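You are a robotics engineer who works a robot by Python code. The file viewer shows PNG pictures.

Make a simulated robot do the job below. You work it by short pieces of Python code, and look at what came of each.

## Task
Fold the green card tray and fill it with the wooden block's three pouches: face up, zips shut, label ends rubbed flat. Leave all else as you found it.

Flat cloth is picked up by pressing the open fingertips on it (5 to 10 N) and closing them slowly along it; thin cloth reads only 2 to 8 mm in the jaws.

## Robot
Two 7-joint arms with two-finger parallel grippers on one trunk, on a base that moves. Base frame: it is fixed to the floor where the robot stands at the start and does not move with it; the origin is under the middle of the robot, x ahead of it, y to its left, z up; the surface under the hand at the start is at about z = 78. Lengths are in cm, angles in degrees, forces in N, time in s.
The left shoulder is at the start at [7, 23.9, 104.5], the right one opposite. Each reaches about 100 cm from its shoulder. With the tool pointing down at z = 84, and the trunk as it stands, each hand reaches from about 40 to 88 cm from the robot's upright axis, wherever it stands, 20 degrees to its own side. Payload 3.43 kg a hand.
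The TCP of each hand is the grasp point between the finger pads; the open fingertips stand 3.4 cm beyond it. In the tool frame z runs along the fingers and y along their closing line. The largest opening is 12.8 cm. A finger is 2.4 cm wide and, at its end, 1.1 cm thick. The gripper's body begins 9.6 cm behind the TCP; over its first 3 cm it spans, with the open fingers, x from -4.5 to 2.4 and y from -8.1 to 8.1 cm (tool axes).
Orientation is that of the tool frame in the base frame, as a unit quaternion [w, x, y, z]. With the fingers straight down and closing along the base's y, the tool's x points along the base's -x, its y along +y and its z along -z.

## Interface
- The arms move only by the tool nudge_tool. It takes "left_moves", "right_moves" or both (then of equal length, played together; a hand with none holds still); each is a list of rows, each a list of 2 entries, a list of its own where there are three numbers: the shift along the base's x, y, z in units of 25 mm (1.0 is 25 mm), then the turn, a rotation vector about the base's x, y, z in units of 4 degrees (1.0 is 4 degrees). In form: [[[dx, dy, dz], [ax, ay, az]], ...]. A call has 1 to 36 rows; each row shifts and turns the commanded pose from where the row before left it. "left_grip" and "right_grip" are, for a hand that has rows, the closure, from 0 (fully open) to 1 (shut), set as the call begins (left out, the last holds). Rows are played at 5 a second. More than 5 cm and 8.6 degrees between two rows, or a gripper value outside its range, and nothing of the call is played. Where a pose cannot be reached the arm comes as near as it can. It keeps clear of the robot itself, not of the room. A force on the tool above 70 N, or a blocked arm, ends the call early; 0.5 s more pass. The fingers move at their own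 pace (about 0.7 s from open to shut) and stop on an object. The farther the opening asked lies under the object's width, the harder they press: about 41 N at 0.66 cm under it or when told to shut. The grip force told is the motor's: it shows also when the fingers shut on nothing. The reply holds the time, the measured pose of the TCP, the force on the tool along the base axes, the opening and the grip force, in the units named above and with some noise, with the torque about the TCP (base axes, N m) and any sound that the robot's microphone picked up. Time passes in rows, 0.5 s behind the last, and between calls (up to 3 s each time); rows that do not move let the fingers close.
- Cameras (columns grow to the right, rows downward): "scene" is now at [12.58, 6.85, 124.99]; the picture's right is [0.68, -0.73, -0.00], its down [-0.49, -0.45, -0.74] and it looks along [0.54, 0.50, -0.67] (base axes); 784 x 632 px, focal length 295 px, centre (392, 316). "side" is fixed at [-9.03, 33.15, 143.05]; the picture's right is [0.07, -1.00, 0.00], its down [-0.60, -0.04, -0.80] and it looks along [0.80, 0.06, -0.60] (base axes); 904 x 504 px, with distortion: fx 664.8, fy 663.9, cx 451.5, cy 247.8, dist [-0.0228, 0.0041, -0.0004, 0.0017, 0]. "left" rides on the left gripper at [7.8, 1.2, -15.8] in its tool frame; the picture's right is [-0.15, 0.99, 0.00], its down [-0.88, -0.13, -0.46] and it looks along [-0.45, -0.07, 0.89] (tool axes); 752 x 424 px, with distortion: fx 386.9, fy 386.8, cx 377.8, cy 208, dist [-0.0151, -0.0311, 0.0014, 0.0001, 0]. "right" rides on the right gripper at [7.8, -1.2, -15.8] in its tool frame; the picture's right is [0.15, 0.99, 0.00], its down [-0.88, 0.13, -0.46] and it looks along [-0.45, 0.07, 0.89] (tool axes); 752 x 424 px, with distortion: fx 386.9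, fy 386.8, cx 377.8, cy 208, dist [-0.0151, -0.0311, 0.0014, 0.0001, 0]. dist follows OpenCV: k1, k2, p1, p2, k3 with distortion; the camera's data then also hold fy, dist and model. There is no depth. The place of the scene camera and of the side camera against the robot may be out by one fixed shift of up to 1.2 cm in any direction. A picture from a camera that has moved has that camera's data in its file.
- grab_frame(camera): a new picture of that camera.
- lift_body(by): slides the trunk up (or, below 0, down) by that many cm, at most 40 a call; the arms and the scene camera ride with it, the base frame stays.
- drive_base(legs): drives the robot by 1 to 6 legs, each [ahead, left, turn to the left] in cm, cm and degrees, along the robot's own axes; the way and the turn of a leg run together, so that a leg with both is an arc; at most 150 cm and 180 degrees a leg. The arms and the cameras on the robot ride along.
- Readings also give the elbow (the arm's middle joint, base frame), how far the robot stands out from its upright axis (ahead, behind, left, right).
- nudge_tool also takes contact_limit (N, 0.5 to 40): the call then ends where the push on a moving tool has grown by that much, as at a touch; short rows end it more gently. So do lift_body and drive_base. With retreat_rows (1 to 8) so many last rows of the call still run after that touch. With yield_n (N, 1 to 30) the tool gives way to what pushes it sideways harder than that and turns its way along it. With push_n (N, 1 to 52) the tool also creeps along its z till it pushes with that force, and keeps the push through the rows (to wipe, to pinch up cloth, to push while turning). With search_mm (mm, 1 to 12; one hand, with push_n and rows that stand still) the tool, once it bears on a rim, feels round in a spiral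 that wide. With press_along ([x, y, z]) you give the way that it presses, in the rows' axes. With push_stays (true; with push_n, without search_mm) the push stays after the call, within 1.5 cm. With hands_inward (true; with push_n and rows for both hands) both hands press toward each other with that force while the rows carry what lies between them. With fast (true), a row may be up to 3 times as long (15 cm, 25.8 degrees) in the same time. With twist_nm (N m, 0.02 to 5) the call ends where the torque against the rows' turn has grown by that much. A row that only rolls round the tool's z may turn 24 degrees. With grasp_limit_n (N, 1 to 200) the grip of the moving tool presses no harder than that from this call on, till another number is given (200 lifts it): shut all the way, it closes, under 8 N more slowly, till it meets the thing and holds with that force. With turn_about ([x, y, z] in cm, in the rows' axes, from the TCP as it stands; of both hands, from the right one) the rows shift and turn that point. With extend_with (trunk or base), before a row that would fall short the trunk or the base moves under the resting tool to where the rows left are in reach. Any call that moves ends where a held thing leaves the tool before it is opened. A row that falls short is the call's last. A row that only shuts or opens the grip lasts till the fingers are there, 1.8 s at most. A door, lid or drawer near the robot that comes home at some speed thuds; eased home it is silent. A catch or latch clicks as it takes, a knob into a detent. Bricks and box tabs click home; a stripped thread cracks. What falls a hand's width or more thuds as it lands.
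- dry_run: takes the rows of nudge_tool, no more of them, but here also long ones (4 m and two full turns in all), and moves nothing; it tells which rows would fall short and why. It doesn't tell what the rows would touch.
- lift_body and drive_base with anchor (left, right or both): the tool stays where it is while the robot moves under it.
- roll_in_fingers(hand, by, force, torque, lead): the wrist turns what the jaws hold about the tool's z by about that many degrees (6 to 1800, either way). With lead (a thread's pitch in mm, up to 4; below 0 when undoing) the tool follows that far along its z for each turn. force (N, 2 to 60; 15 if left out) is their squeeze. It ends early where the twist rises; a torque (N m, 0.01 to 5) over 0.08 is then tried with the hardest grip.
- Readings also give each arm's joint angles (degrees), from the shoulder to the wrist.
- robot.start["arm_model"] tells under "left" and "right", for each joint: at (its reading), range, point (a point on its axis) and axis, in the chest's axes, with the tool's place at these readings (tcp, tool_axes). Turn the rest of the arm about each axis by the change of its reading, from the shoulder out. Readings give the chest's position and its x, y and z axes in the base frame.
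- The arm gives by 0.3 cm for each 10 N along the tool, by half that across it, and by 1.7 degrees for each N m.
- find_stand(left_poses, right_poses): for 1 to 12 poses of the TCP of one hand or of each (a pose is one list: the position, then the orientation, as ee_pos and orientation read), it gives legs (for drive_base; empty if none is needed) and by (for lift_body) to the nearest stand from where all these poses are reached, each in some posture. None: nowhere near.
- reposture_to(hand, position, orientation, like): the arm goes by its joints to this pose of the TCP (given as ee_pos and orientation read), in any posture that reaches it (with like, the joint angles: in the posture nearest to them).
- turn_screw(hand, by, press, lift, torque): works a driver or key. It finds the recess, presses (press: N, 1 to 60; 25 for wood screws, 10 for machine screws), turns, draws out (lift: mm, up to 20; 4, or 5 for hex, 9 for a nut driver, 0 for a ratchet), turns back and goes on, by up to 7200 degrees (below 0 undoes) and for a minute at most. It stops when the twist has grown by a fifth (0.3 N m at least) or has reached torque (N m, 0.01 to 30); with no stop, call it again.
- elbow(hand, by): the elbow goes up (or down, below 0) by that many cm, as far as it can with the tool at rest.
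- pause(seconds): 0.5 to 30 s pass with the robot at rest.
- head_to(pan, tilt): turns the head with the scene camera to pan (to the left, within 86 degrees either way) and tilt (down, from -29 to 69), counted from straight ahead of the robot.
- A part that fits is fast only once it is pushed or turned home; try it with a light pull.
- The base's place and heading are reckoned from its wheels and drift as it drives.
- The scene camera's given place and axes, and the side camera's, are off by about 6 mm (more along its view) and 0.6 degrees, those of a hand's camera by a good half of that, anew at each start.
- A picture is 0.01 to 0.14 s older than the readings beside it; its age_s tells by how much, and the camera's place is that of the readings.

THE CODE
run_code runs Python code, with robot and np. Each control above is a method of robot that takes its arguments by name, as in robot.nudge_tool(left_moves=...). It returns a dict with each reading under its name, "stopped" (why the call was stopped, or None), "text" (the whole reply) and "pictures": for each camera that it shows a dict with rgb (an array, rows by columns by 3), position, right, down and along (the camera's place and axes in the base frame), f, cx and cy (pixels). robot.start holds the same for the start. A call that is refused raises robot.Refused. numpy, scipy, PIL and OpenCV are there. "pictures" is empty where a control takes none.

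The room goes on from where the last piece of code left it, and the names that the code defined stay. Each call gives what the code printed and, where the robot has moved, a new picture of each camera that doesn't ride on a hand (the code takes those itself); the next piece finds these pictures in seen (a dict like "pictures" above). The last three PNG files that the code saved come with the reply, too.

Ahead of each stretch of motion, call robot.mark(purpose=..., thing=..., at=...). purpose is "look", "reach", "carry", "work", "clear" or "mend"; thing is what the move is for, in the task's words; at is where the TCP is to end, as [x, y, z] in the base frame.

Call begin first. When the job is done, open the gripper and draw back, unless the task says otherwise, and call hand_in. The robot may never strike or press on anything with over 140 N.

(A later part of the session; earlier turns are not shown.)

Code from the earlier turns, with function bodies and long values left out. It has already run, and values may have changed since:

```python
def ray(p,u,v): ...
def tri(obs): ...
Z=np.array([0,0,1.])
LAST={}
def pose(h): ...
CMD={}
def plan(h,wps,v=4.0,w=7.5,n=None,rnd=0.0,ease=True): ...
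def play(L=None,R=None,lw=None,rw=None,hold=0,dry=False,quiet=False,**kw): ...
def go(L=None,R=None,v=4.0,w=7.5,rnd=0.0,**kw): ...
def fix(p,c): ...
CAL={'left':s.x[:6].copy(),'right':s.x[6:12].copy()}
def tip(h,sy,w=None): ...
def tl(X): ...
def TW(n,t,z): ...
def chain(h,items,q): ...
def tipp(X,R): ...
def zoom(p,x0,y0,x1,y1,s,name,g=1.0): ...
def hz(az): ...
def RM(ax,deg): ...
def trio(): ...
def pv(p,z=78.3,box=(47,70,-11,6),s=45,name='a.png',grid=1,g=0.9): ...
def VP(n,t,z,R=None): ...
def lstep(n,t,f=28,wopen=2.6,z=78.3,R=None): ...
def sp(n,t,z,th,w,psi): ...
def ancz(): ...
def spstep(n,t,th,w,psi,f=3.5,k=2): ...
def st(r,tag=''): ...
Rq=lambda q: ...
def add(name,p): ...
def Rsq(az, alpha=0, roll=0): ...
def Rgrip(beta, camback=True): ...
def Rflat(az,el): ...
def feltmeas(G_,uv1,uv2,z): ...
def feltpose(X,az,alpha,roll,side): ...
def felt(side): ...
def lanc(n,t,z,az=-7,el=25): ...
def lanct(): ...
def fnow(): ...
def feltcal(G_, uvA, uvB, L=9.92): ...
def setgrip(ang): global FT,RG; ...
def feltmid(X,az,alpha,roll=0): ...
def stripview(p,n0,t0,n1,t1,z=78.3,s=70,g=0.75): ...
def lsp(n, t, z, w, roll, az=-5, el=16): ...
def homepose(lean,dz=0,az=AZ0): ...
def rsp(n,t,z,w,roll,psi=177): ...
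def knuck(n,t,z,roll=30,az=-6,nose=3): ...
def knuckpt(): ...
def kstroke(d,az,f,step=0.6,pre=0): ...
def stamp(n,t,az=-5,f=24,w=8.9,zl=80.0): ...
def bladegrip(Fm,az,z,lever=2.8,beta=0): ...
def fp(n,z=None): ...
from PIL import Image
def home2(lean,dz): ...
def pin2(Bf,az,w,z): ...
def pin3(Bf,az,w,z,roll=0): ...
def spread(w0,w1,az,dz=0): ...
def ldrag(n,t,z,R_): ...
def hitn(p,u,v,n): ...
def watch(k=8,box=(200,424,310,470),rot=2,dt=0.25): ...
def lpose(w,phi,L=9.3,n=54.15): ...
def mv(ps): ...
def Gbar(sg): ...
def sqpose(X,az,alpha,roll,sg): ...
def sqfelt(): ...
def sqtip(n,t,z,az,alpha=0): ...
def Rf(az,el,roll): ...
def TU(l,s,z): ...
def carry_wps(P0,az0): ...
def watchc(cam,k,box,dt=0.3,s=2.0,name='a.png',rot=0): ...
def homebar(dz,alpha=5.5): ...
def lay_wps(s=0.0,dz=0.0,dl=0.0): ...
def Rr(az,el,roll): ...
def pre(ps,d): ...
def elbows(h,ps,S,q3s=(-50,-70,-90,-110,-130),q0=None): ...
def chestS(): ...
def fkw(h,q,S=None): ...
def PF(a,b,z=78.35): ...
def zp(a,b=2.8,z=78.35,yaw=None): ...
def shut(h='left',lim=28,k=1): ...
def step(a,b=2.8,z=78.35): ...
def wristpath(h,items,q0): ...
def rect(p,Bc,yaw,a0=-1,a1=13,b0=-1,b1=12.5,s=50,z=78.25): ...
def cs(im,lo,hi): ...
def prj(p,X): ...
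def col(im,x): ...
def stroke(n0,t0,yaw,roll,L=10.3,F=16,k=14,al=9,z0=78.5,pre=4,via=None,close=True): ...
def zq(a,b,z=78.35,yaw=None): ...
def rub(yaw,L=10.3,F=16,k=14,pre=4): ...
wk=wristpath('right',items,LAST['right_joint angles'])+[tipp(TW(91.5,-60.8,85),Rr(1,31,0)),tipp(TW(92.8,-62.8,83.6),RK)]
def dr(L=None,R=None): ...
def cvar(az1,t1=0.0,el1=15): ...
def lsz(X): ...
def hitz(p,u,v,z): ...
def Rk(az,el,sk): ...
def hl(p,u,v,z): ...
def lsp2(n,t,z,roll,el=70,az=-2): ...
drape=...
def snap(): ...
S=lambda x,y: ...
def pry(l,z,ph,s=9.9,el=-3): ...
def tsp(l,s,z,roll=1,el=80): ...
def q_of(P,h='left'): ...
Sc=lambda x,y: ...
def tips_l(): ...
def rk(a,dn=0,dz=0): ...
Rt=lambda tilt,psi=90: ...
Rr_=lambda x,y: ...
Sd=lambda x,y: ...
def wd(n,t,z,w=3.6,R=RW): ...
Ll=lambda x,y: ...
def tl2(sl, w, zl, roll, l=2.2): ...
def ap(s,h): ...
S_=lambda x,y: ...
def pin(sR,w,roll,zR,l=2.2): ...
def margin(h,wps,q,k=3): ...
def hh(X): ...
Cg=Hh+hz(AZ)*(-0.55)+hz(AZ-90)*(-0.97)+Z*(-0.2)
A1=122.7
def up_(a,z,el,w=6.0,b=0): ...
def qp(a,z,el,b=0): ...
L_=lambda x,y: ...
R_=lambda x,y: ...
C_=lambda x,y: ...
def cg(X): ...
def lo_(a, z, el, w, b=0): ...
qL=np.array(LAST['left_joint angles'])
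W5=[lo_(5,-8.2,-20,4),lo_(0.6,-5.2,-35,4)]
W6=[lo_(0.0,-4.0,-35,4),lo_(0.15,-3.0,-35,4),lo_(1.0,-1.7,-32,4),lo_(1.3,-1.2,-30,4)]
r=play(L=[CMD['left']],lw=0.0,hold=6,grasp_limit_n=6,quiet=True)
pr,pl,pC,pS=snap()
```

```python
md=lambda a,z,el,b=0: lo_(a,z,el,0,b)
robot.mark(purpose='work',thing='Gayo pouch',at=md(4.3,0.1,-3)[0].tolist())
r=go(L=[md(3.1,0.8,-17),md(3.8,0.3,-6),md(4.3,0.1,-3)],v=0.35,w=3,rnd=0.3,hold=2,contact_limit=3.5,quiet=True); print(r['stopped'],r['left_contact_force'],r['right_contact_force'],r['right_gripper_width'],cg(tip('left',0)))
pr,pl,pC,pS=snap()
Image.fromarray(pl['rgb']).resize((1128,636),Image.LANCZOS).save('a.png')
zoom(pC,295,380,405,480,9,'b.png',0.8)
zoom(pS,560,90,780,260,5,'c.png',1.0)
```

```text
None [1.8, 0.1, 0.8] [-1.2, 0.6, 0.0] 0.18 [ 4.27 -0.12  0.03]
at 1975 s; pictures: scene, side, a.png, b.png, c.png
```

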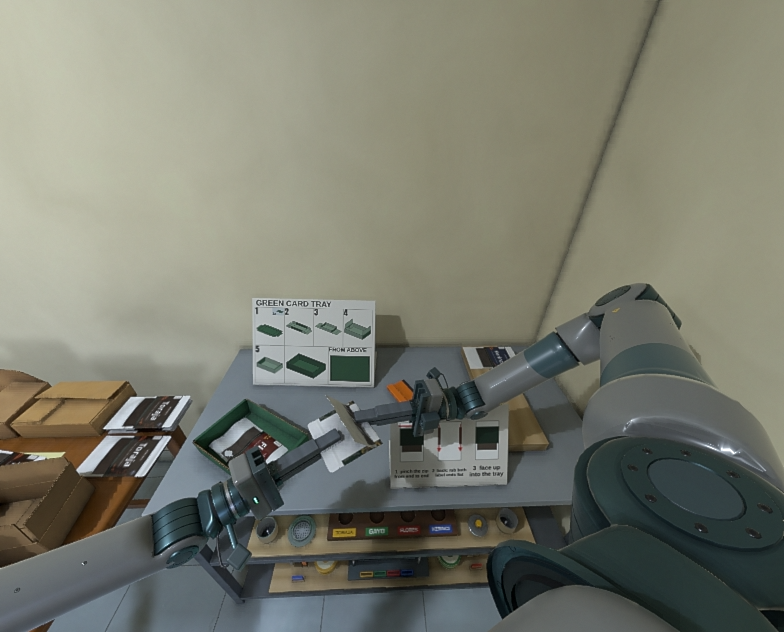

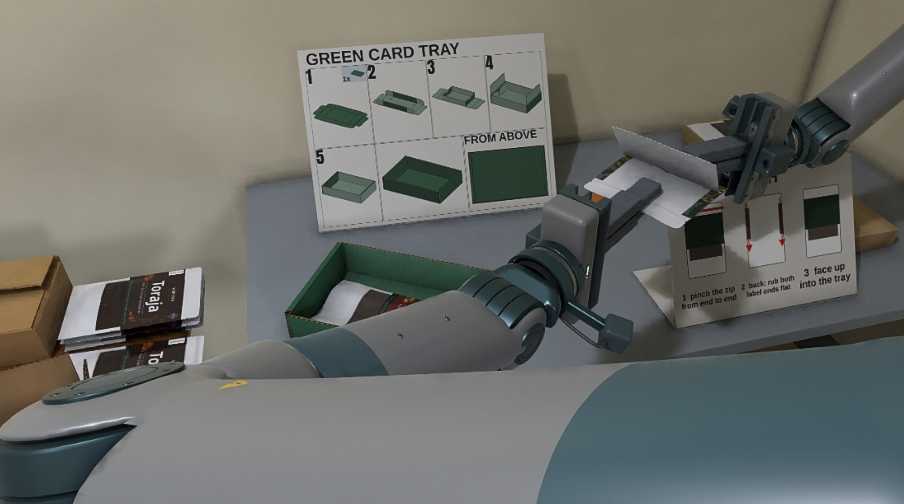

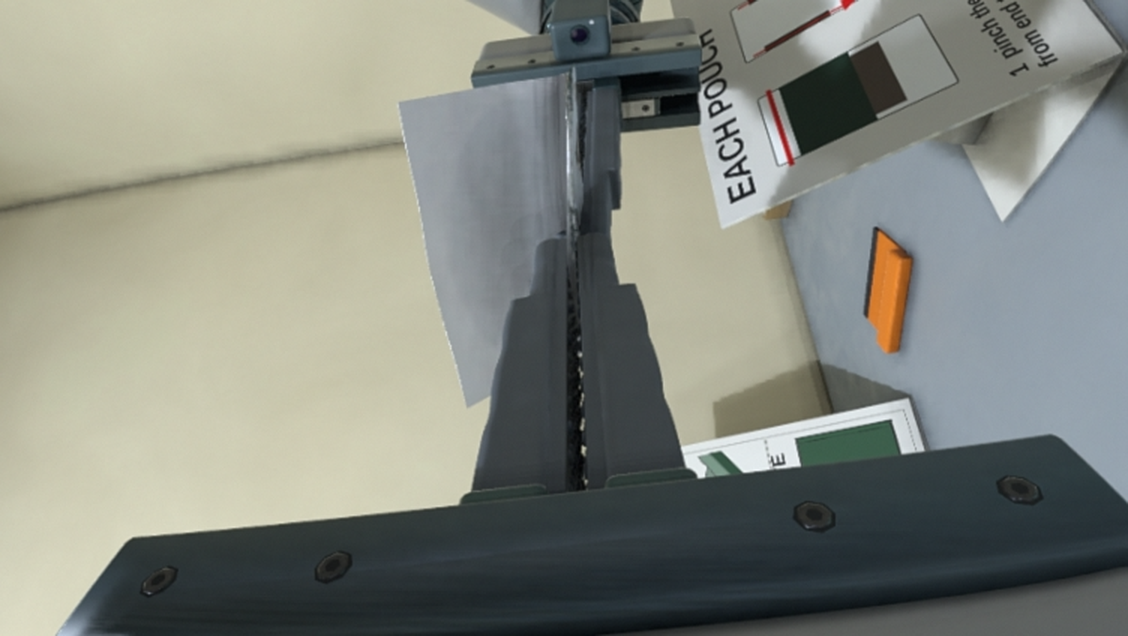

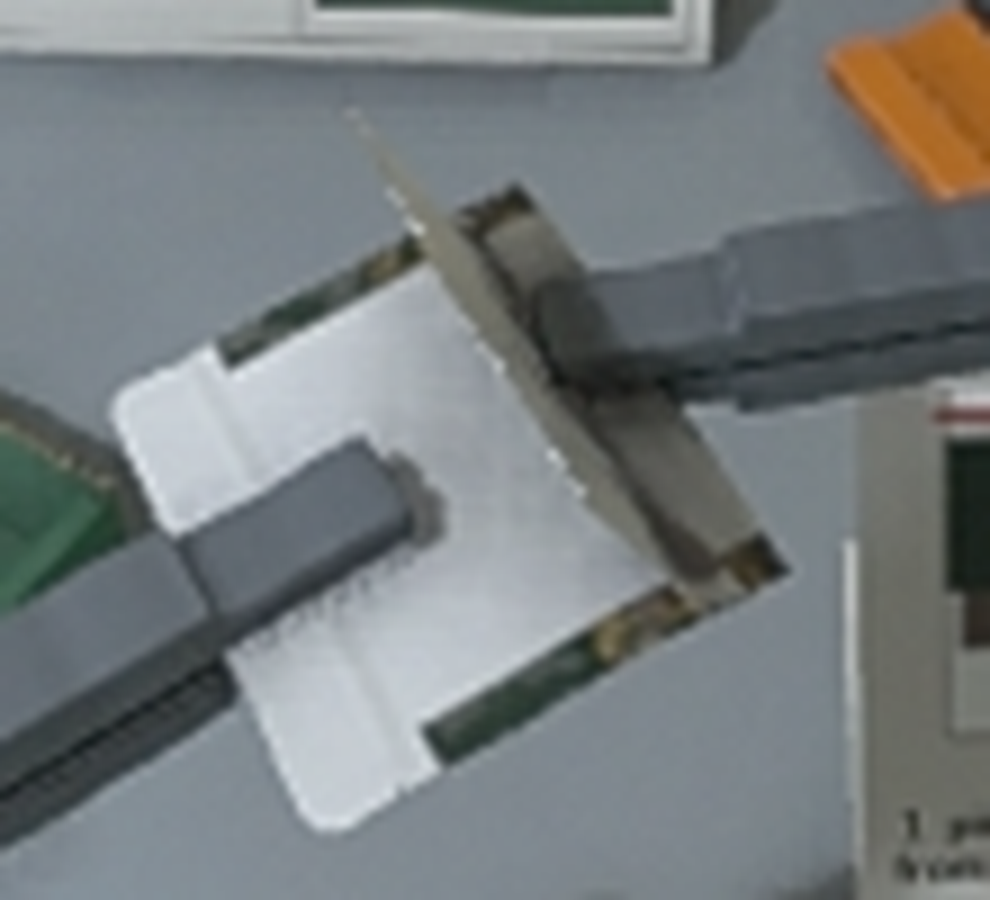

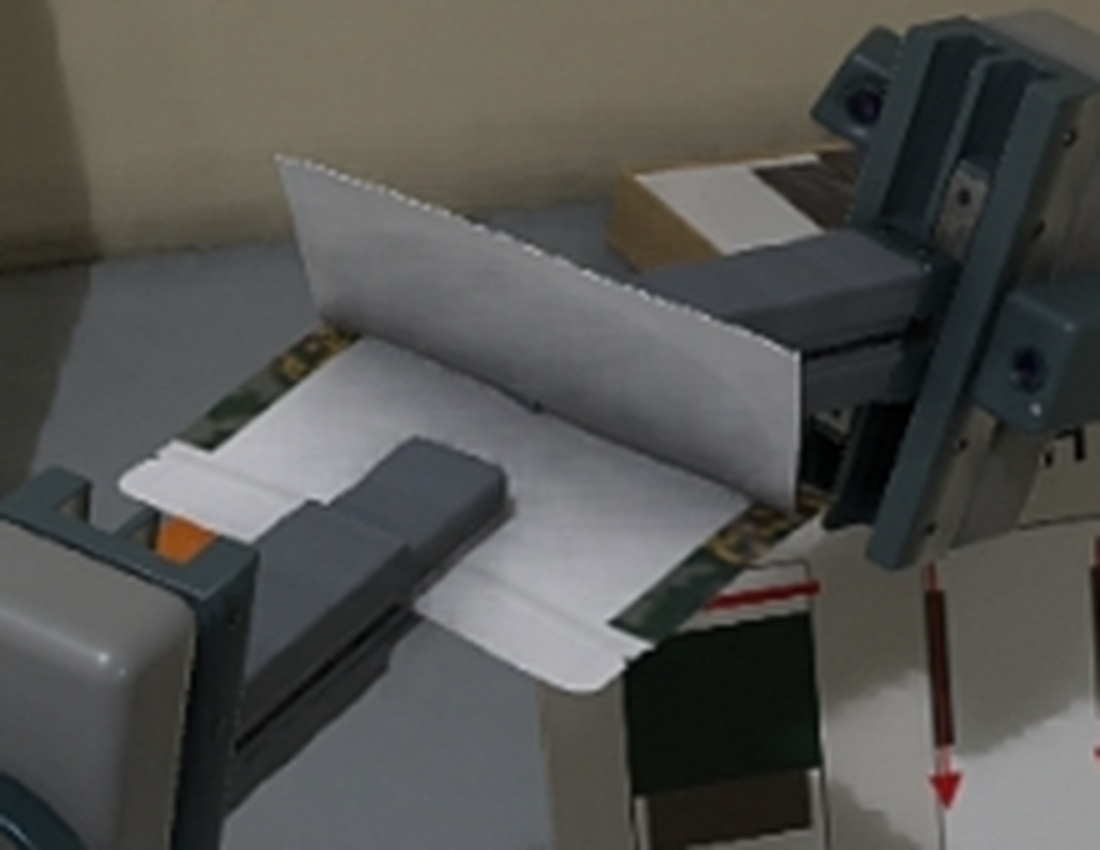

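```python
robot.mark(purpose='clear',thing='Gayo pouch',at=CMD['right'][0].tolist())
p_,R_=CMD['right']
r=play(R=[(p_+Z*0.5,R_)],rw=1.6,hold=3,quiet=True); print(r['stopped'],r['left_contact_force'],r['right_contact_force'],r['right_gripper_width'])
pr,pl,pC,pS=snap()
Image.fromarray(pl['rgb']).resize((1128,636),Image.LANCZOS).save('a.png')
zoom(pC,295,380,405,480,9,'b.png',0.8)
zoom(pS,560,90,780,260,5,'c.png',1.0)
```

```text
None [0.0, -0.5, -0.1] [0.3, 0.0, -0.7] 1.59
at 1976 s; pictures: scene, side, a.png, b.png, c.png
```

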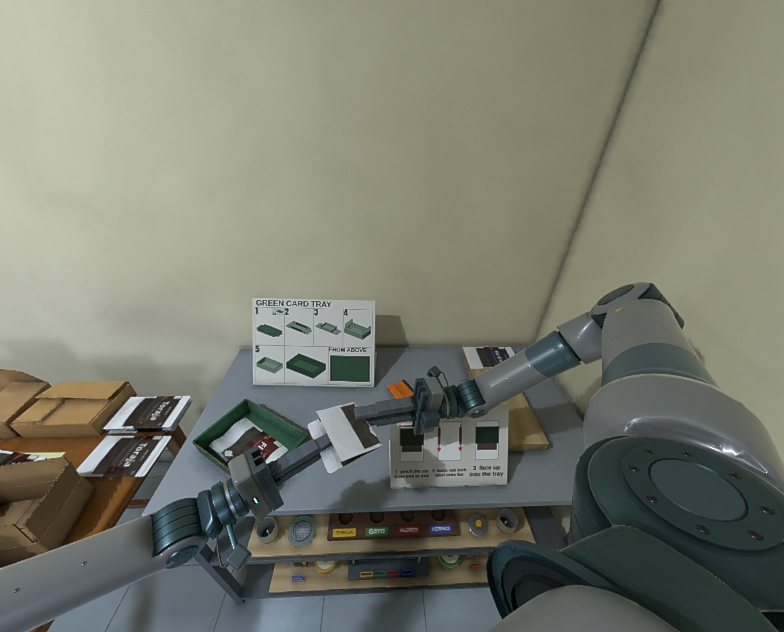

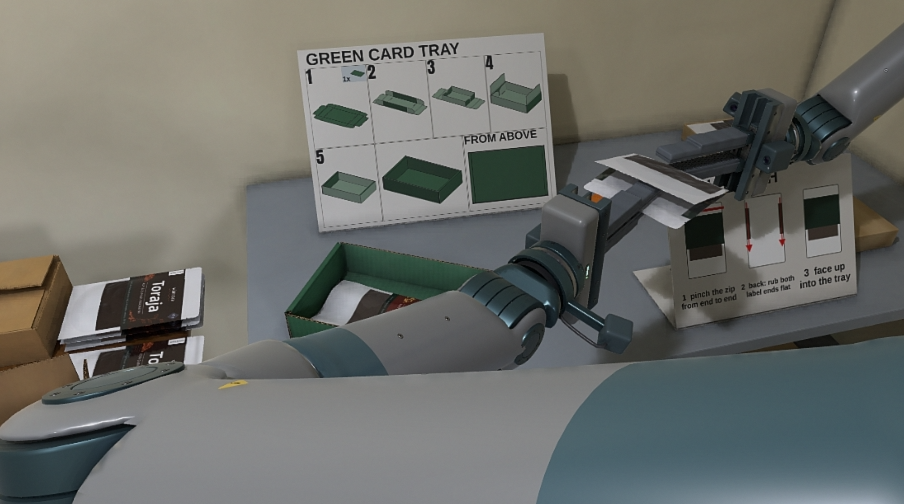

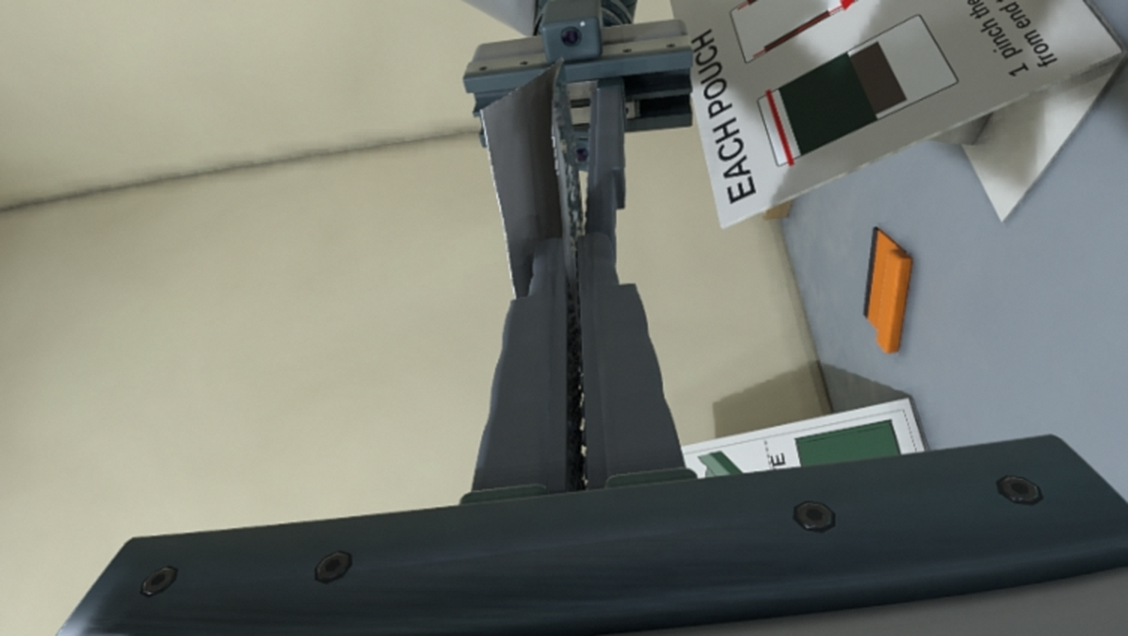

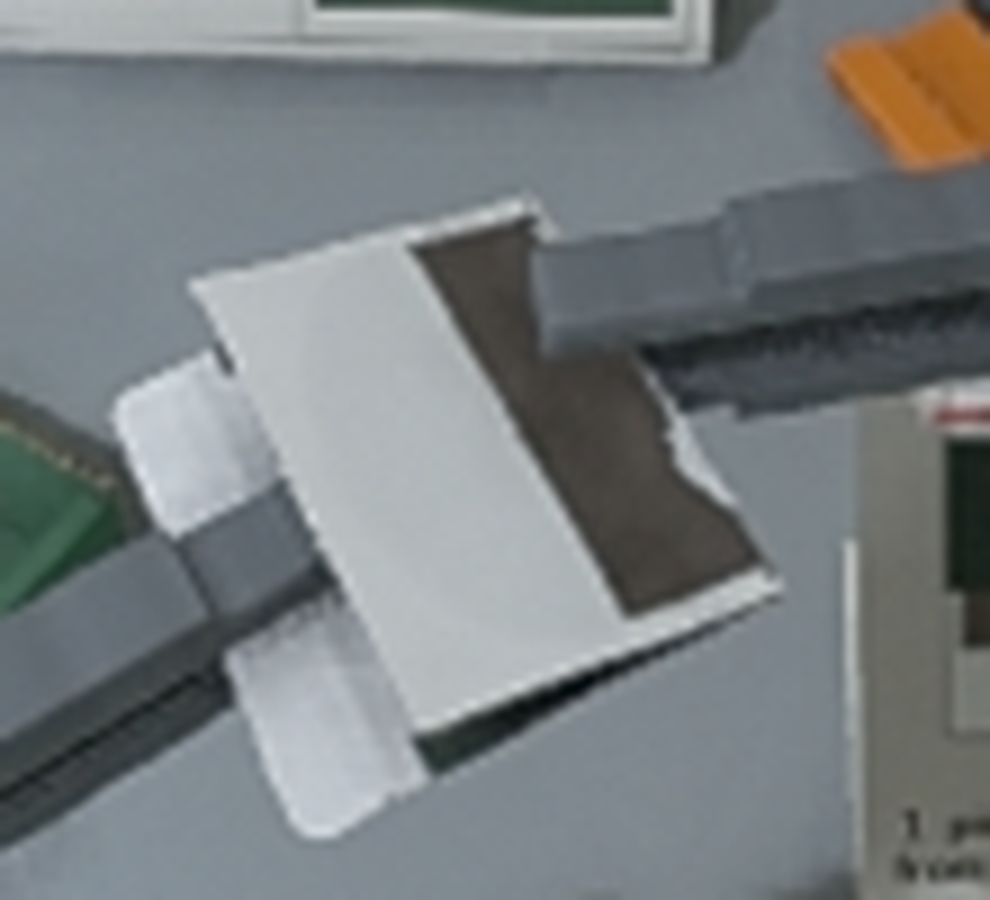

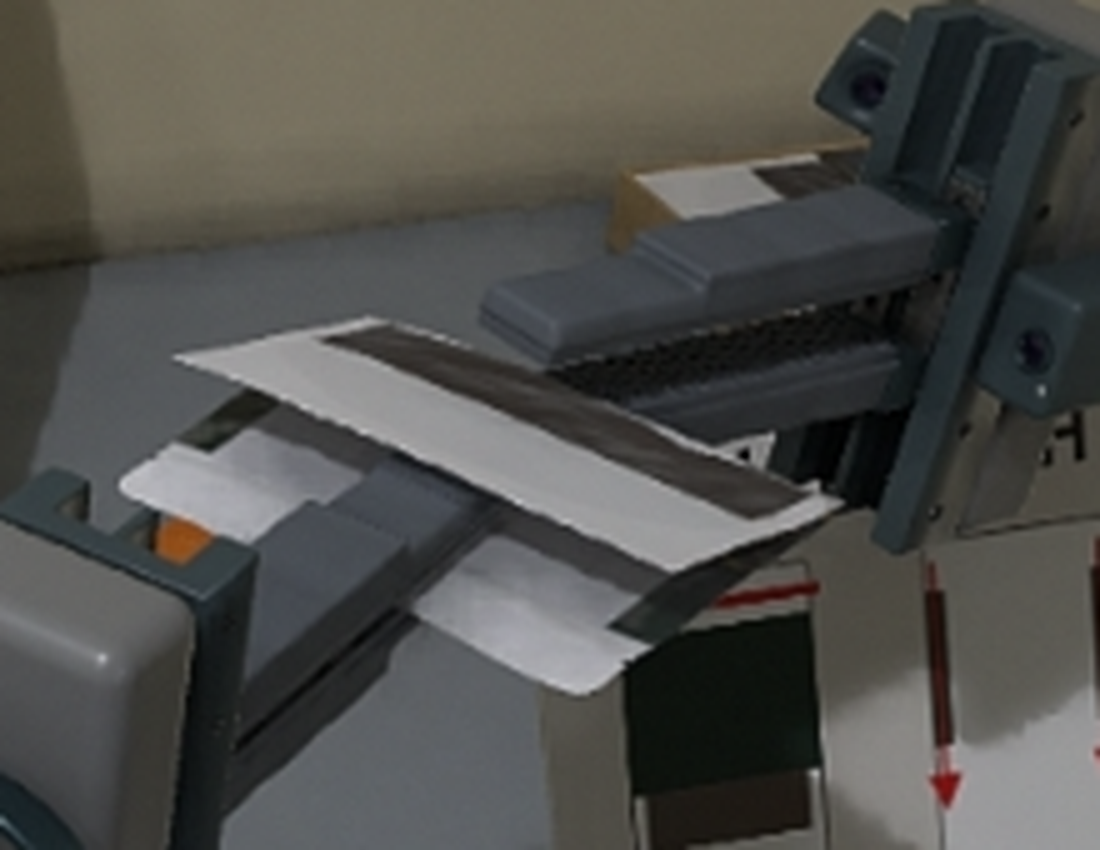

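```python
qL=np.array(LAST['left_joint angles']); qR=np.array(LAST['right_joint angles']); print(qL.round(),qR.round())
print([ (np.round(tl(p+R[:,2]*3.4),1)) for p,R in wk])
LWp=[tipp(TW(56,2,105),Rf(-45,8,35)),tipp(TW(58,6,105),Rf(-22,20,95)),tipp(TW(61,10,105),Rf(5,26,155)),tipp(TU(-5,0,105),Rf(25,26,180))]
print(margin('left',LWp,qL)); print(dr(L=LWp))
```

```text
[  67.   23. -110.  104.   56.   23.   95.] [  74.   75. -126.  111. -142.  -51.  106.]
[array([ 88.2, -18. ,  84. ]), array([ 89. , -30. ,  87.5]), array([ 90.5, -42. ,  88.5]), array([ 91. , -53. ,  87.5]), array([ 91.5, -60.8,  85. ]), array([ 92.8, -62.8,  83.6])]
(16, np.float64(0.0), 14, array([  80.,   11., -106.,  108.,   10.,  -85.,   13.]))
every row is in reach
at 1976 s; pictures: scene, side
```

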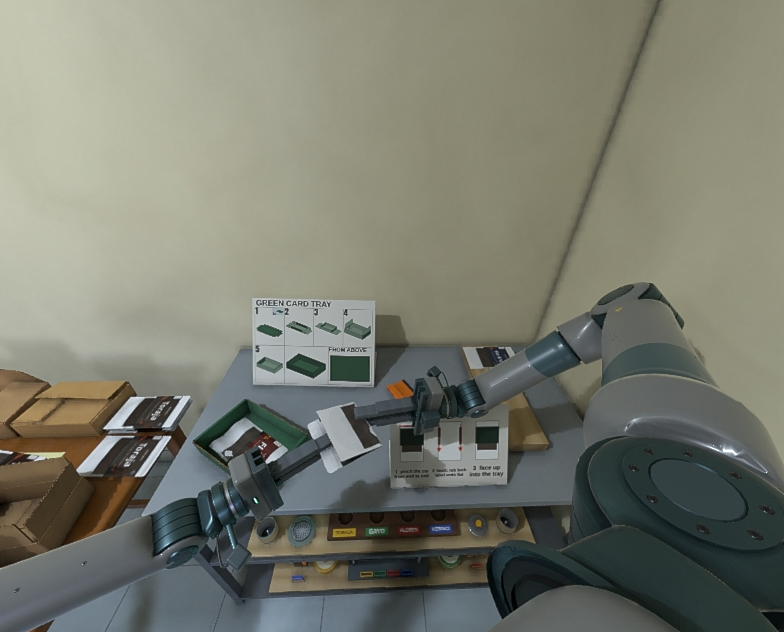

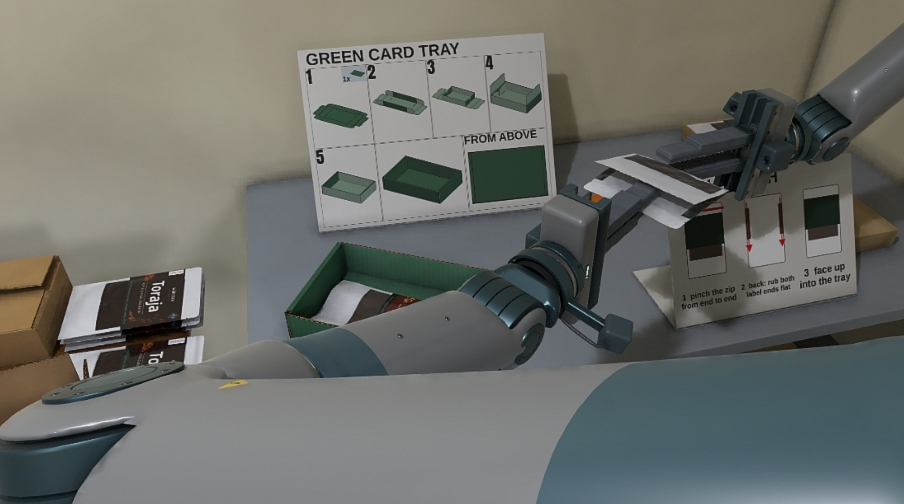

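```python
p_,R_=CMD['right']
Rp_=plan('right',[(p_-R_[:,2]*7,R_)],1.6,6)
Lp_=[CMD['left']]*2+plan('left',LWp,2.0,6.5,None,1.0)
print(len(Lp_))
robot.mark(purpose='carry',thing='Gayo pouch',at=LWp[-1][0].tolist())
r=play(L=Lp_,R=Rp_,hold=2,quiet=True); print(r['stopped'],r['left_gripper_width'],r['left_grip_force'])
pr,pl,pC,pS=snap()
Image.fromarray(pl['rgb']).resize((1128,636),Image.LANCZOS).save('a.png')
Image.fromarray(pr['rgb']).resize((1128,636),Image.LANCZOS).save('b.png')
zoom(pC,190,340,350,500,6,'c.png',0.8)
```

```text
33
None 0.17 8.2
at 1985 s; pictures: scene, side, a.png, b.png, c.png
```

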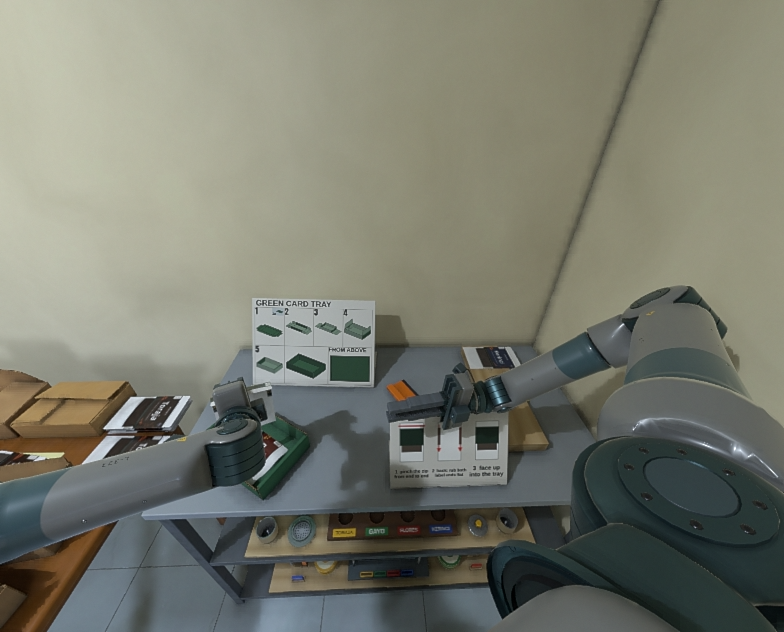

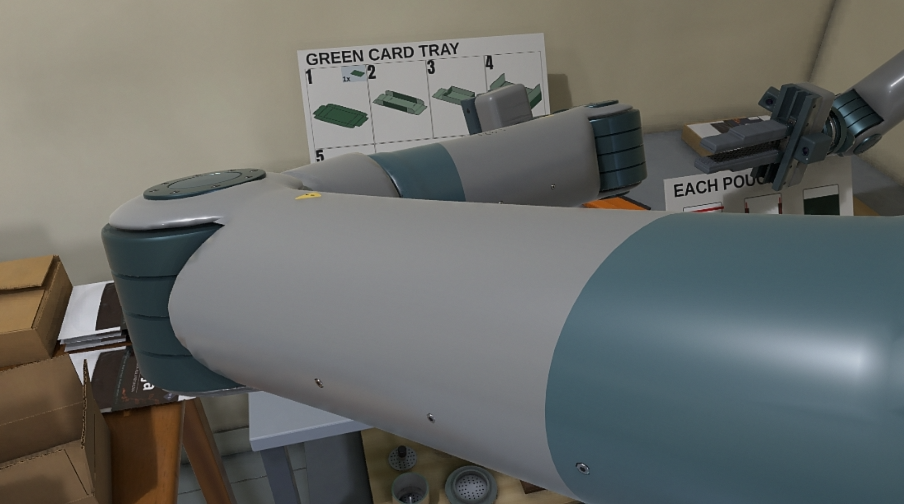

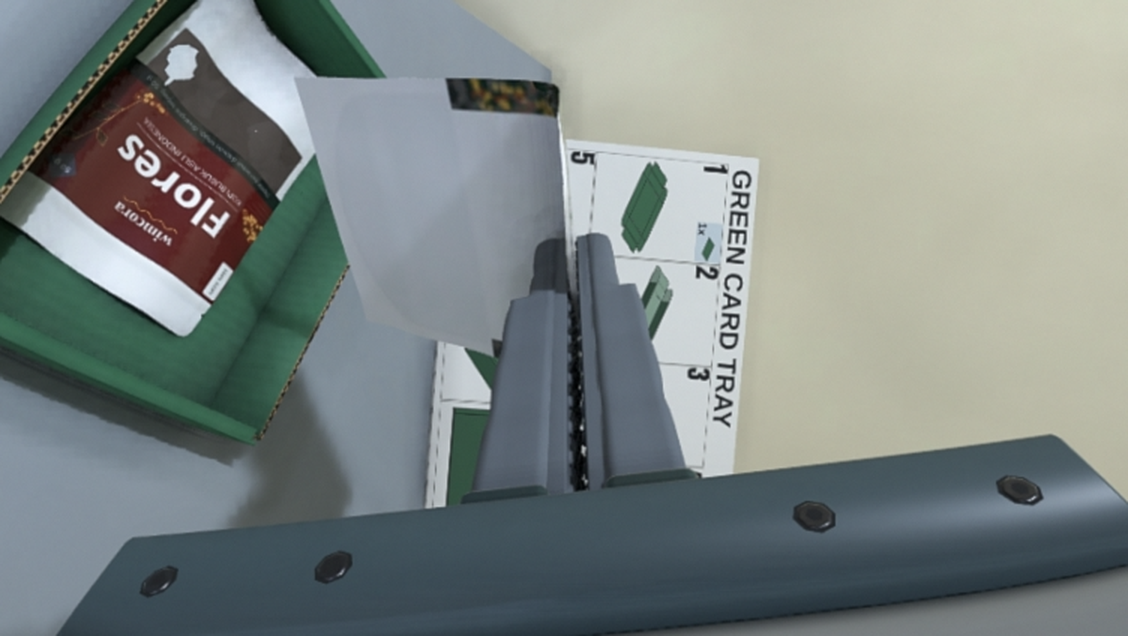

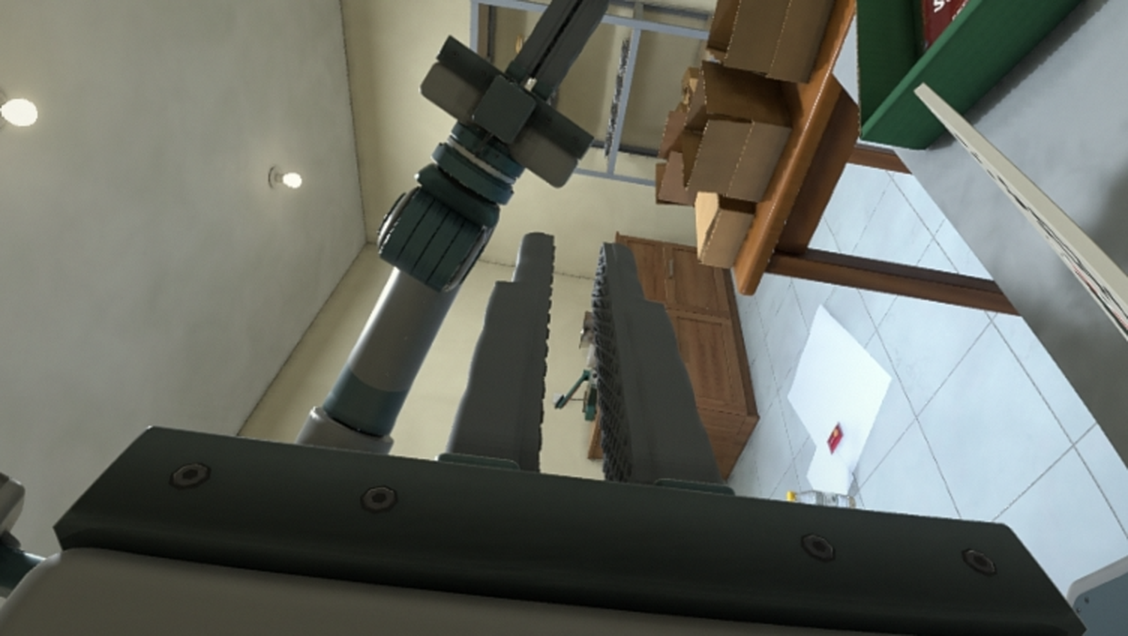

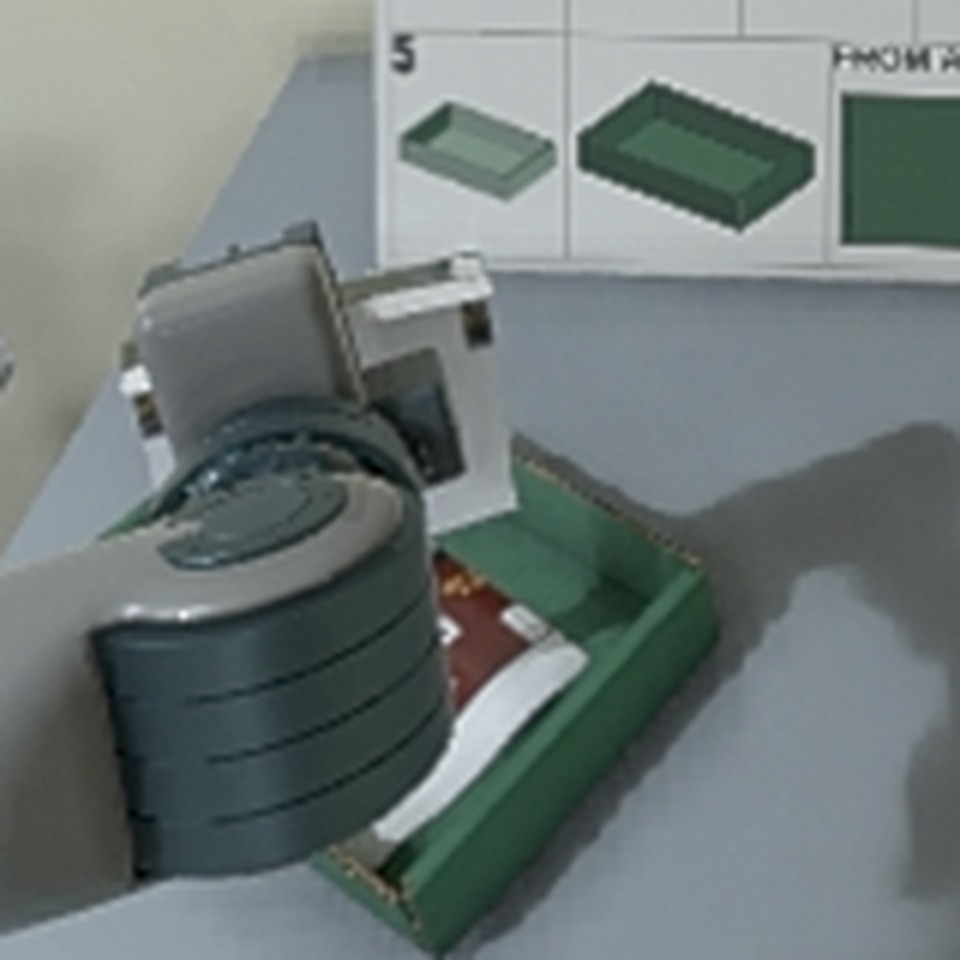

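```python
def tool(X,h='left'):
    p_,R_=pose(h); return np.round(R_.T@(X-p_)-[0,0,3.4],2)
C_=lambda x,y:(pC,190+x/6,340+y/6)
for nm,o in [('foot R',[(pl,367/1.5,320/1.5),C_(517,507)]),('bend L',[(pl,559/1.5,86/1.5),C_(122,345)])]:
    X_,e=tri(o); print(nm,tool(X_),lsz(X_).round(1),e)
# with known geometry: points on the left edge plane
def onplane(p,u,v,x):
    o,d=ray(p,u,v); p_,R_=pose('left'); k=(x-(o-p_)@R_[:,0])/(d@R_[:,0]); return o+d*k
for x in (5.5,6.0):
    print(x,[tool(onplane(pl,u/1.5,v/1.5,x)) for u,v in [(559,86),(447,79),(295,77)]],tool(onplane(pl,367/1.5,320/1.5,x-12)))
zoom(pl,170,20,430,280,4,'a.png',1.0)
```

```text
foot R [ -4.46 -12.68   7.43] [-6.6 -4.4 90.4] [1.39, 1.39]
bend L [6.19 0.53 0.24] [ -1.5   5.  105.4] [0.18, 0.18]
5.5 [array([5.5 , 0.26, 6.27]), array([ 5.5 , -7.44, 22.55]), array([  5.5 , -65.27, 130.16])] [ -6.5  -13.4   12.35]
6.0 [array([6.  , 0.39, 1.  ]), array([ 6.  , -5.68, 13.84]), array([  6.  , -51.31,  98.74])] [ -6.   -12.91  11.27]
at 1985 s; pictures: a.png
```

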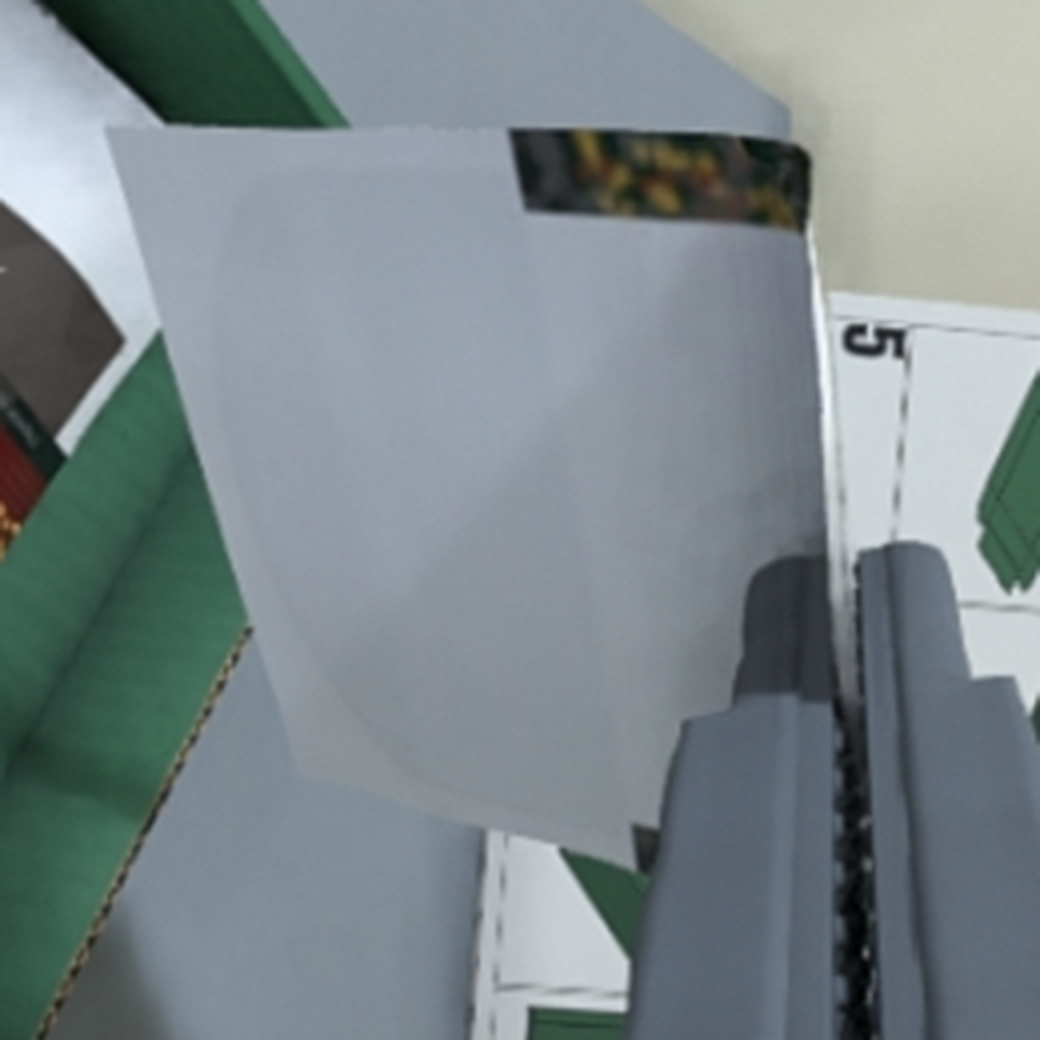

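```python
def toolray(p,u,v):
    o,d=ray(p,u,v); p_,R_=pose('left'); return R_.T@(o-p_)-[0,0,3.4],R_.T@d
for k in range(3):
    pl=fix(robot.grab_frame(camera='left')['pictures']['left'],CAL['left'])
    zoom(pl,170,20,430,280,3,'abc'[k]+'.png',1.0)
    if k==0: pl0=pl
for nm,uv in [('foot L',(170+105/4,20+127/4)),('foot R',(170+300/4,20+772/4)),('label L',(170+508/4,20+129/4)),('label R',(170+637/4,20+872/4))]:
    o,d=toolray(pl,*uv); Lr=15.1 if 'foot' in nm else 6.7
    ks=np.linspace(10,40,3000); Pk=o+ks[:,None]*d; i=np.argmin(np.abs(np.hypot(Pk[:,1],Pk[:,2]-0.1)-Lr)+(Pk[:,2]<0)*10); print(nm,Pk[i].round(1))
qL=np.array(LAST['left_joint angles'])
Wd=[tipp(TU(4,0,103),Rf(45,32,180)),tipp(TU(14.3,0,101),Rf(58.4,30,180))]
print(margin('left',Wd+drape(0,0.5),qL))
```

```text
foot L [  7.4 -11.8   9.6]
foot R [ -5.1 -12.    9.3]
label L [ 6.5 -4.1  5.4]
label R [-5.9 -4.6  4.9]
(16, np.float64(0.0), 12, array([ 58.,  -6., -90.,  64.,  23., -85.,  11.]))
at 1989 s; pictures: a.png, b.png, c.png
```

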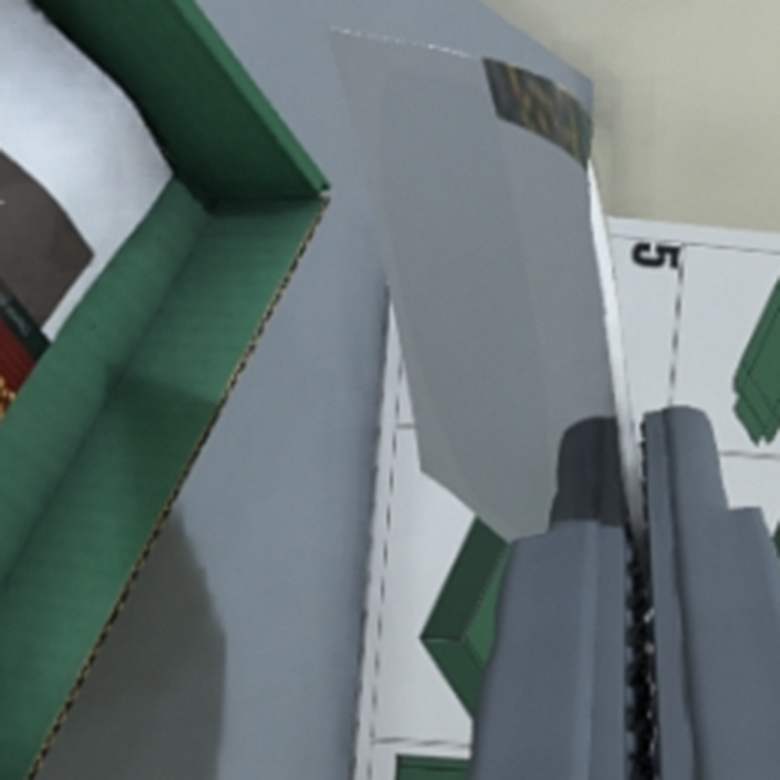

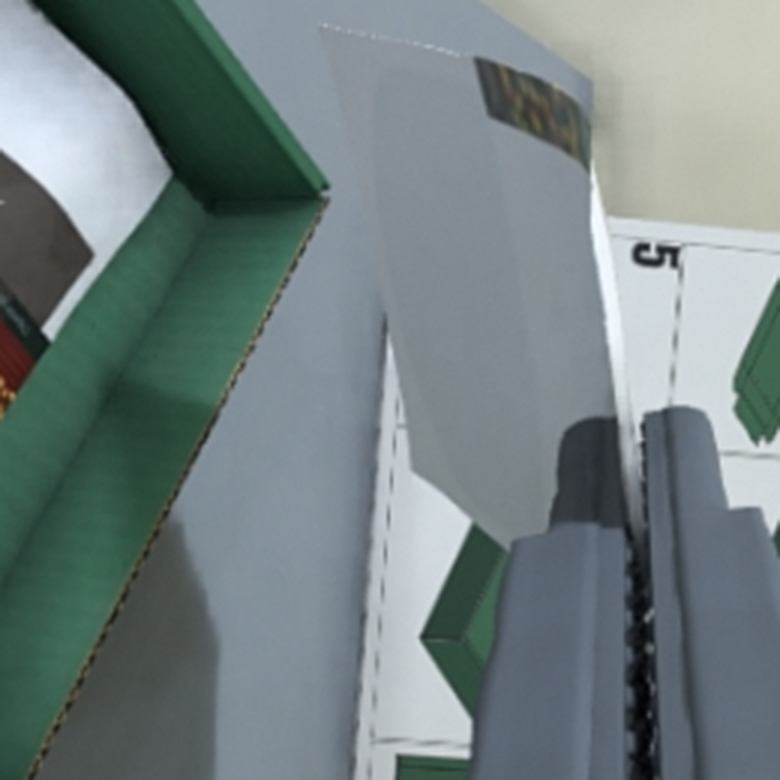

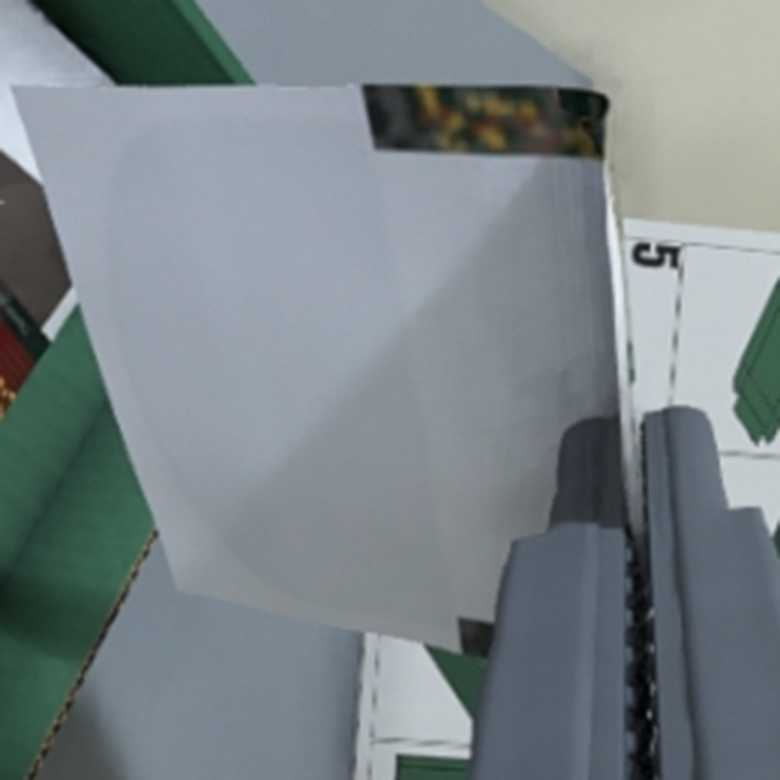

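```python
s0=-0.4; az=56.5
WA=[tipp(TU(4,s0,103),Rf(45,32,180)),tipp(TU(12.6,s0,100),Rf(az,31,180)),tipp(TU(12.3,s0,95.6),Rf(az,32,180)),tipp(TU(8.2,s0,93.0),Rf(az,37,180)),tipp(TU(3,s0,89.8),Rf(az,46,180))]
t_=dr(L=WA); print(t_)
if 'short' not in t_:
    robot.mark(purpose='carry',thing='Gayo pouch',at=tipp(TU(-4.2,s0,81.9),Rf(az,53,180))[0].tolist())
    r=go(L=WA,v=1.7,w=5,rnd=1.5,quiet=True); print(r['stopped'],r['left_gripper_width'])
    pr,pl,pC,pS=snap()
    Image.fromarray(pl['rgb']).resize((1128,636),Image.LANCZOS).save('a.png')
    zoom(pC,170,360,330,510,6,'c.png',0.8)
```

```text
every row is in reach
None 0.17
at 1997 s; pictures: scene, side, a.png, c.png
```

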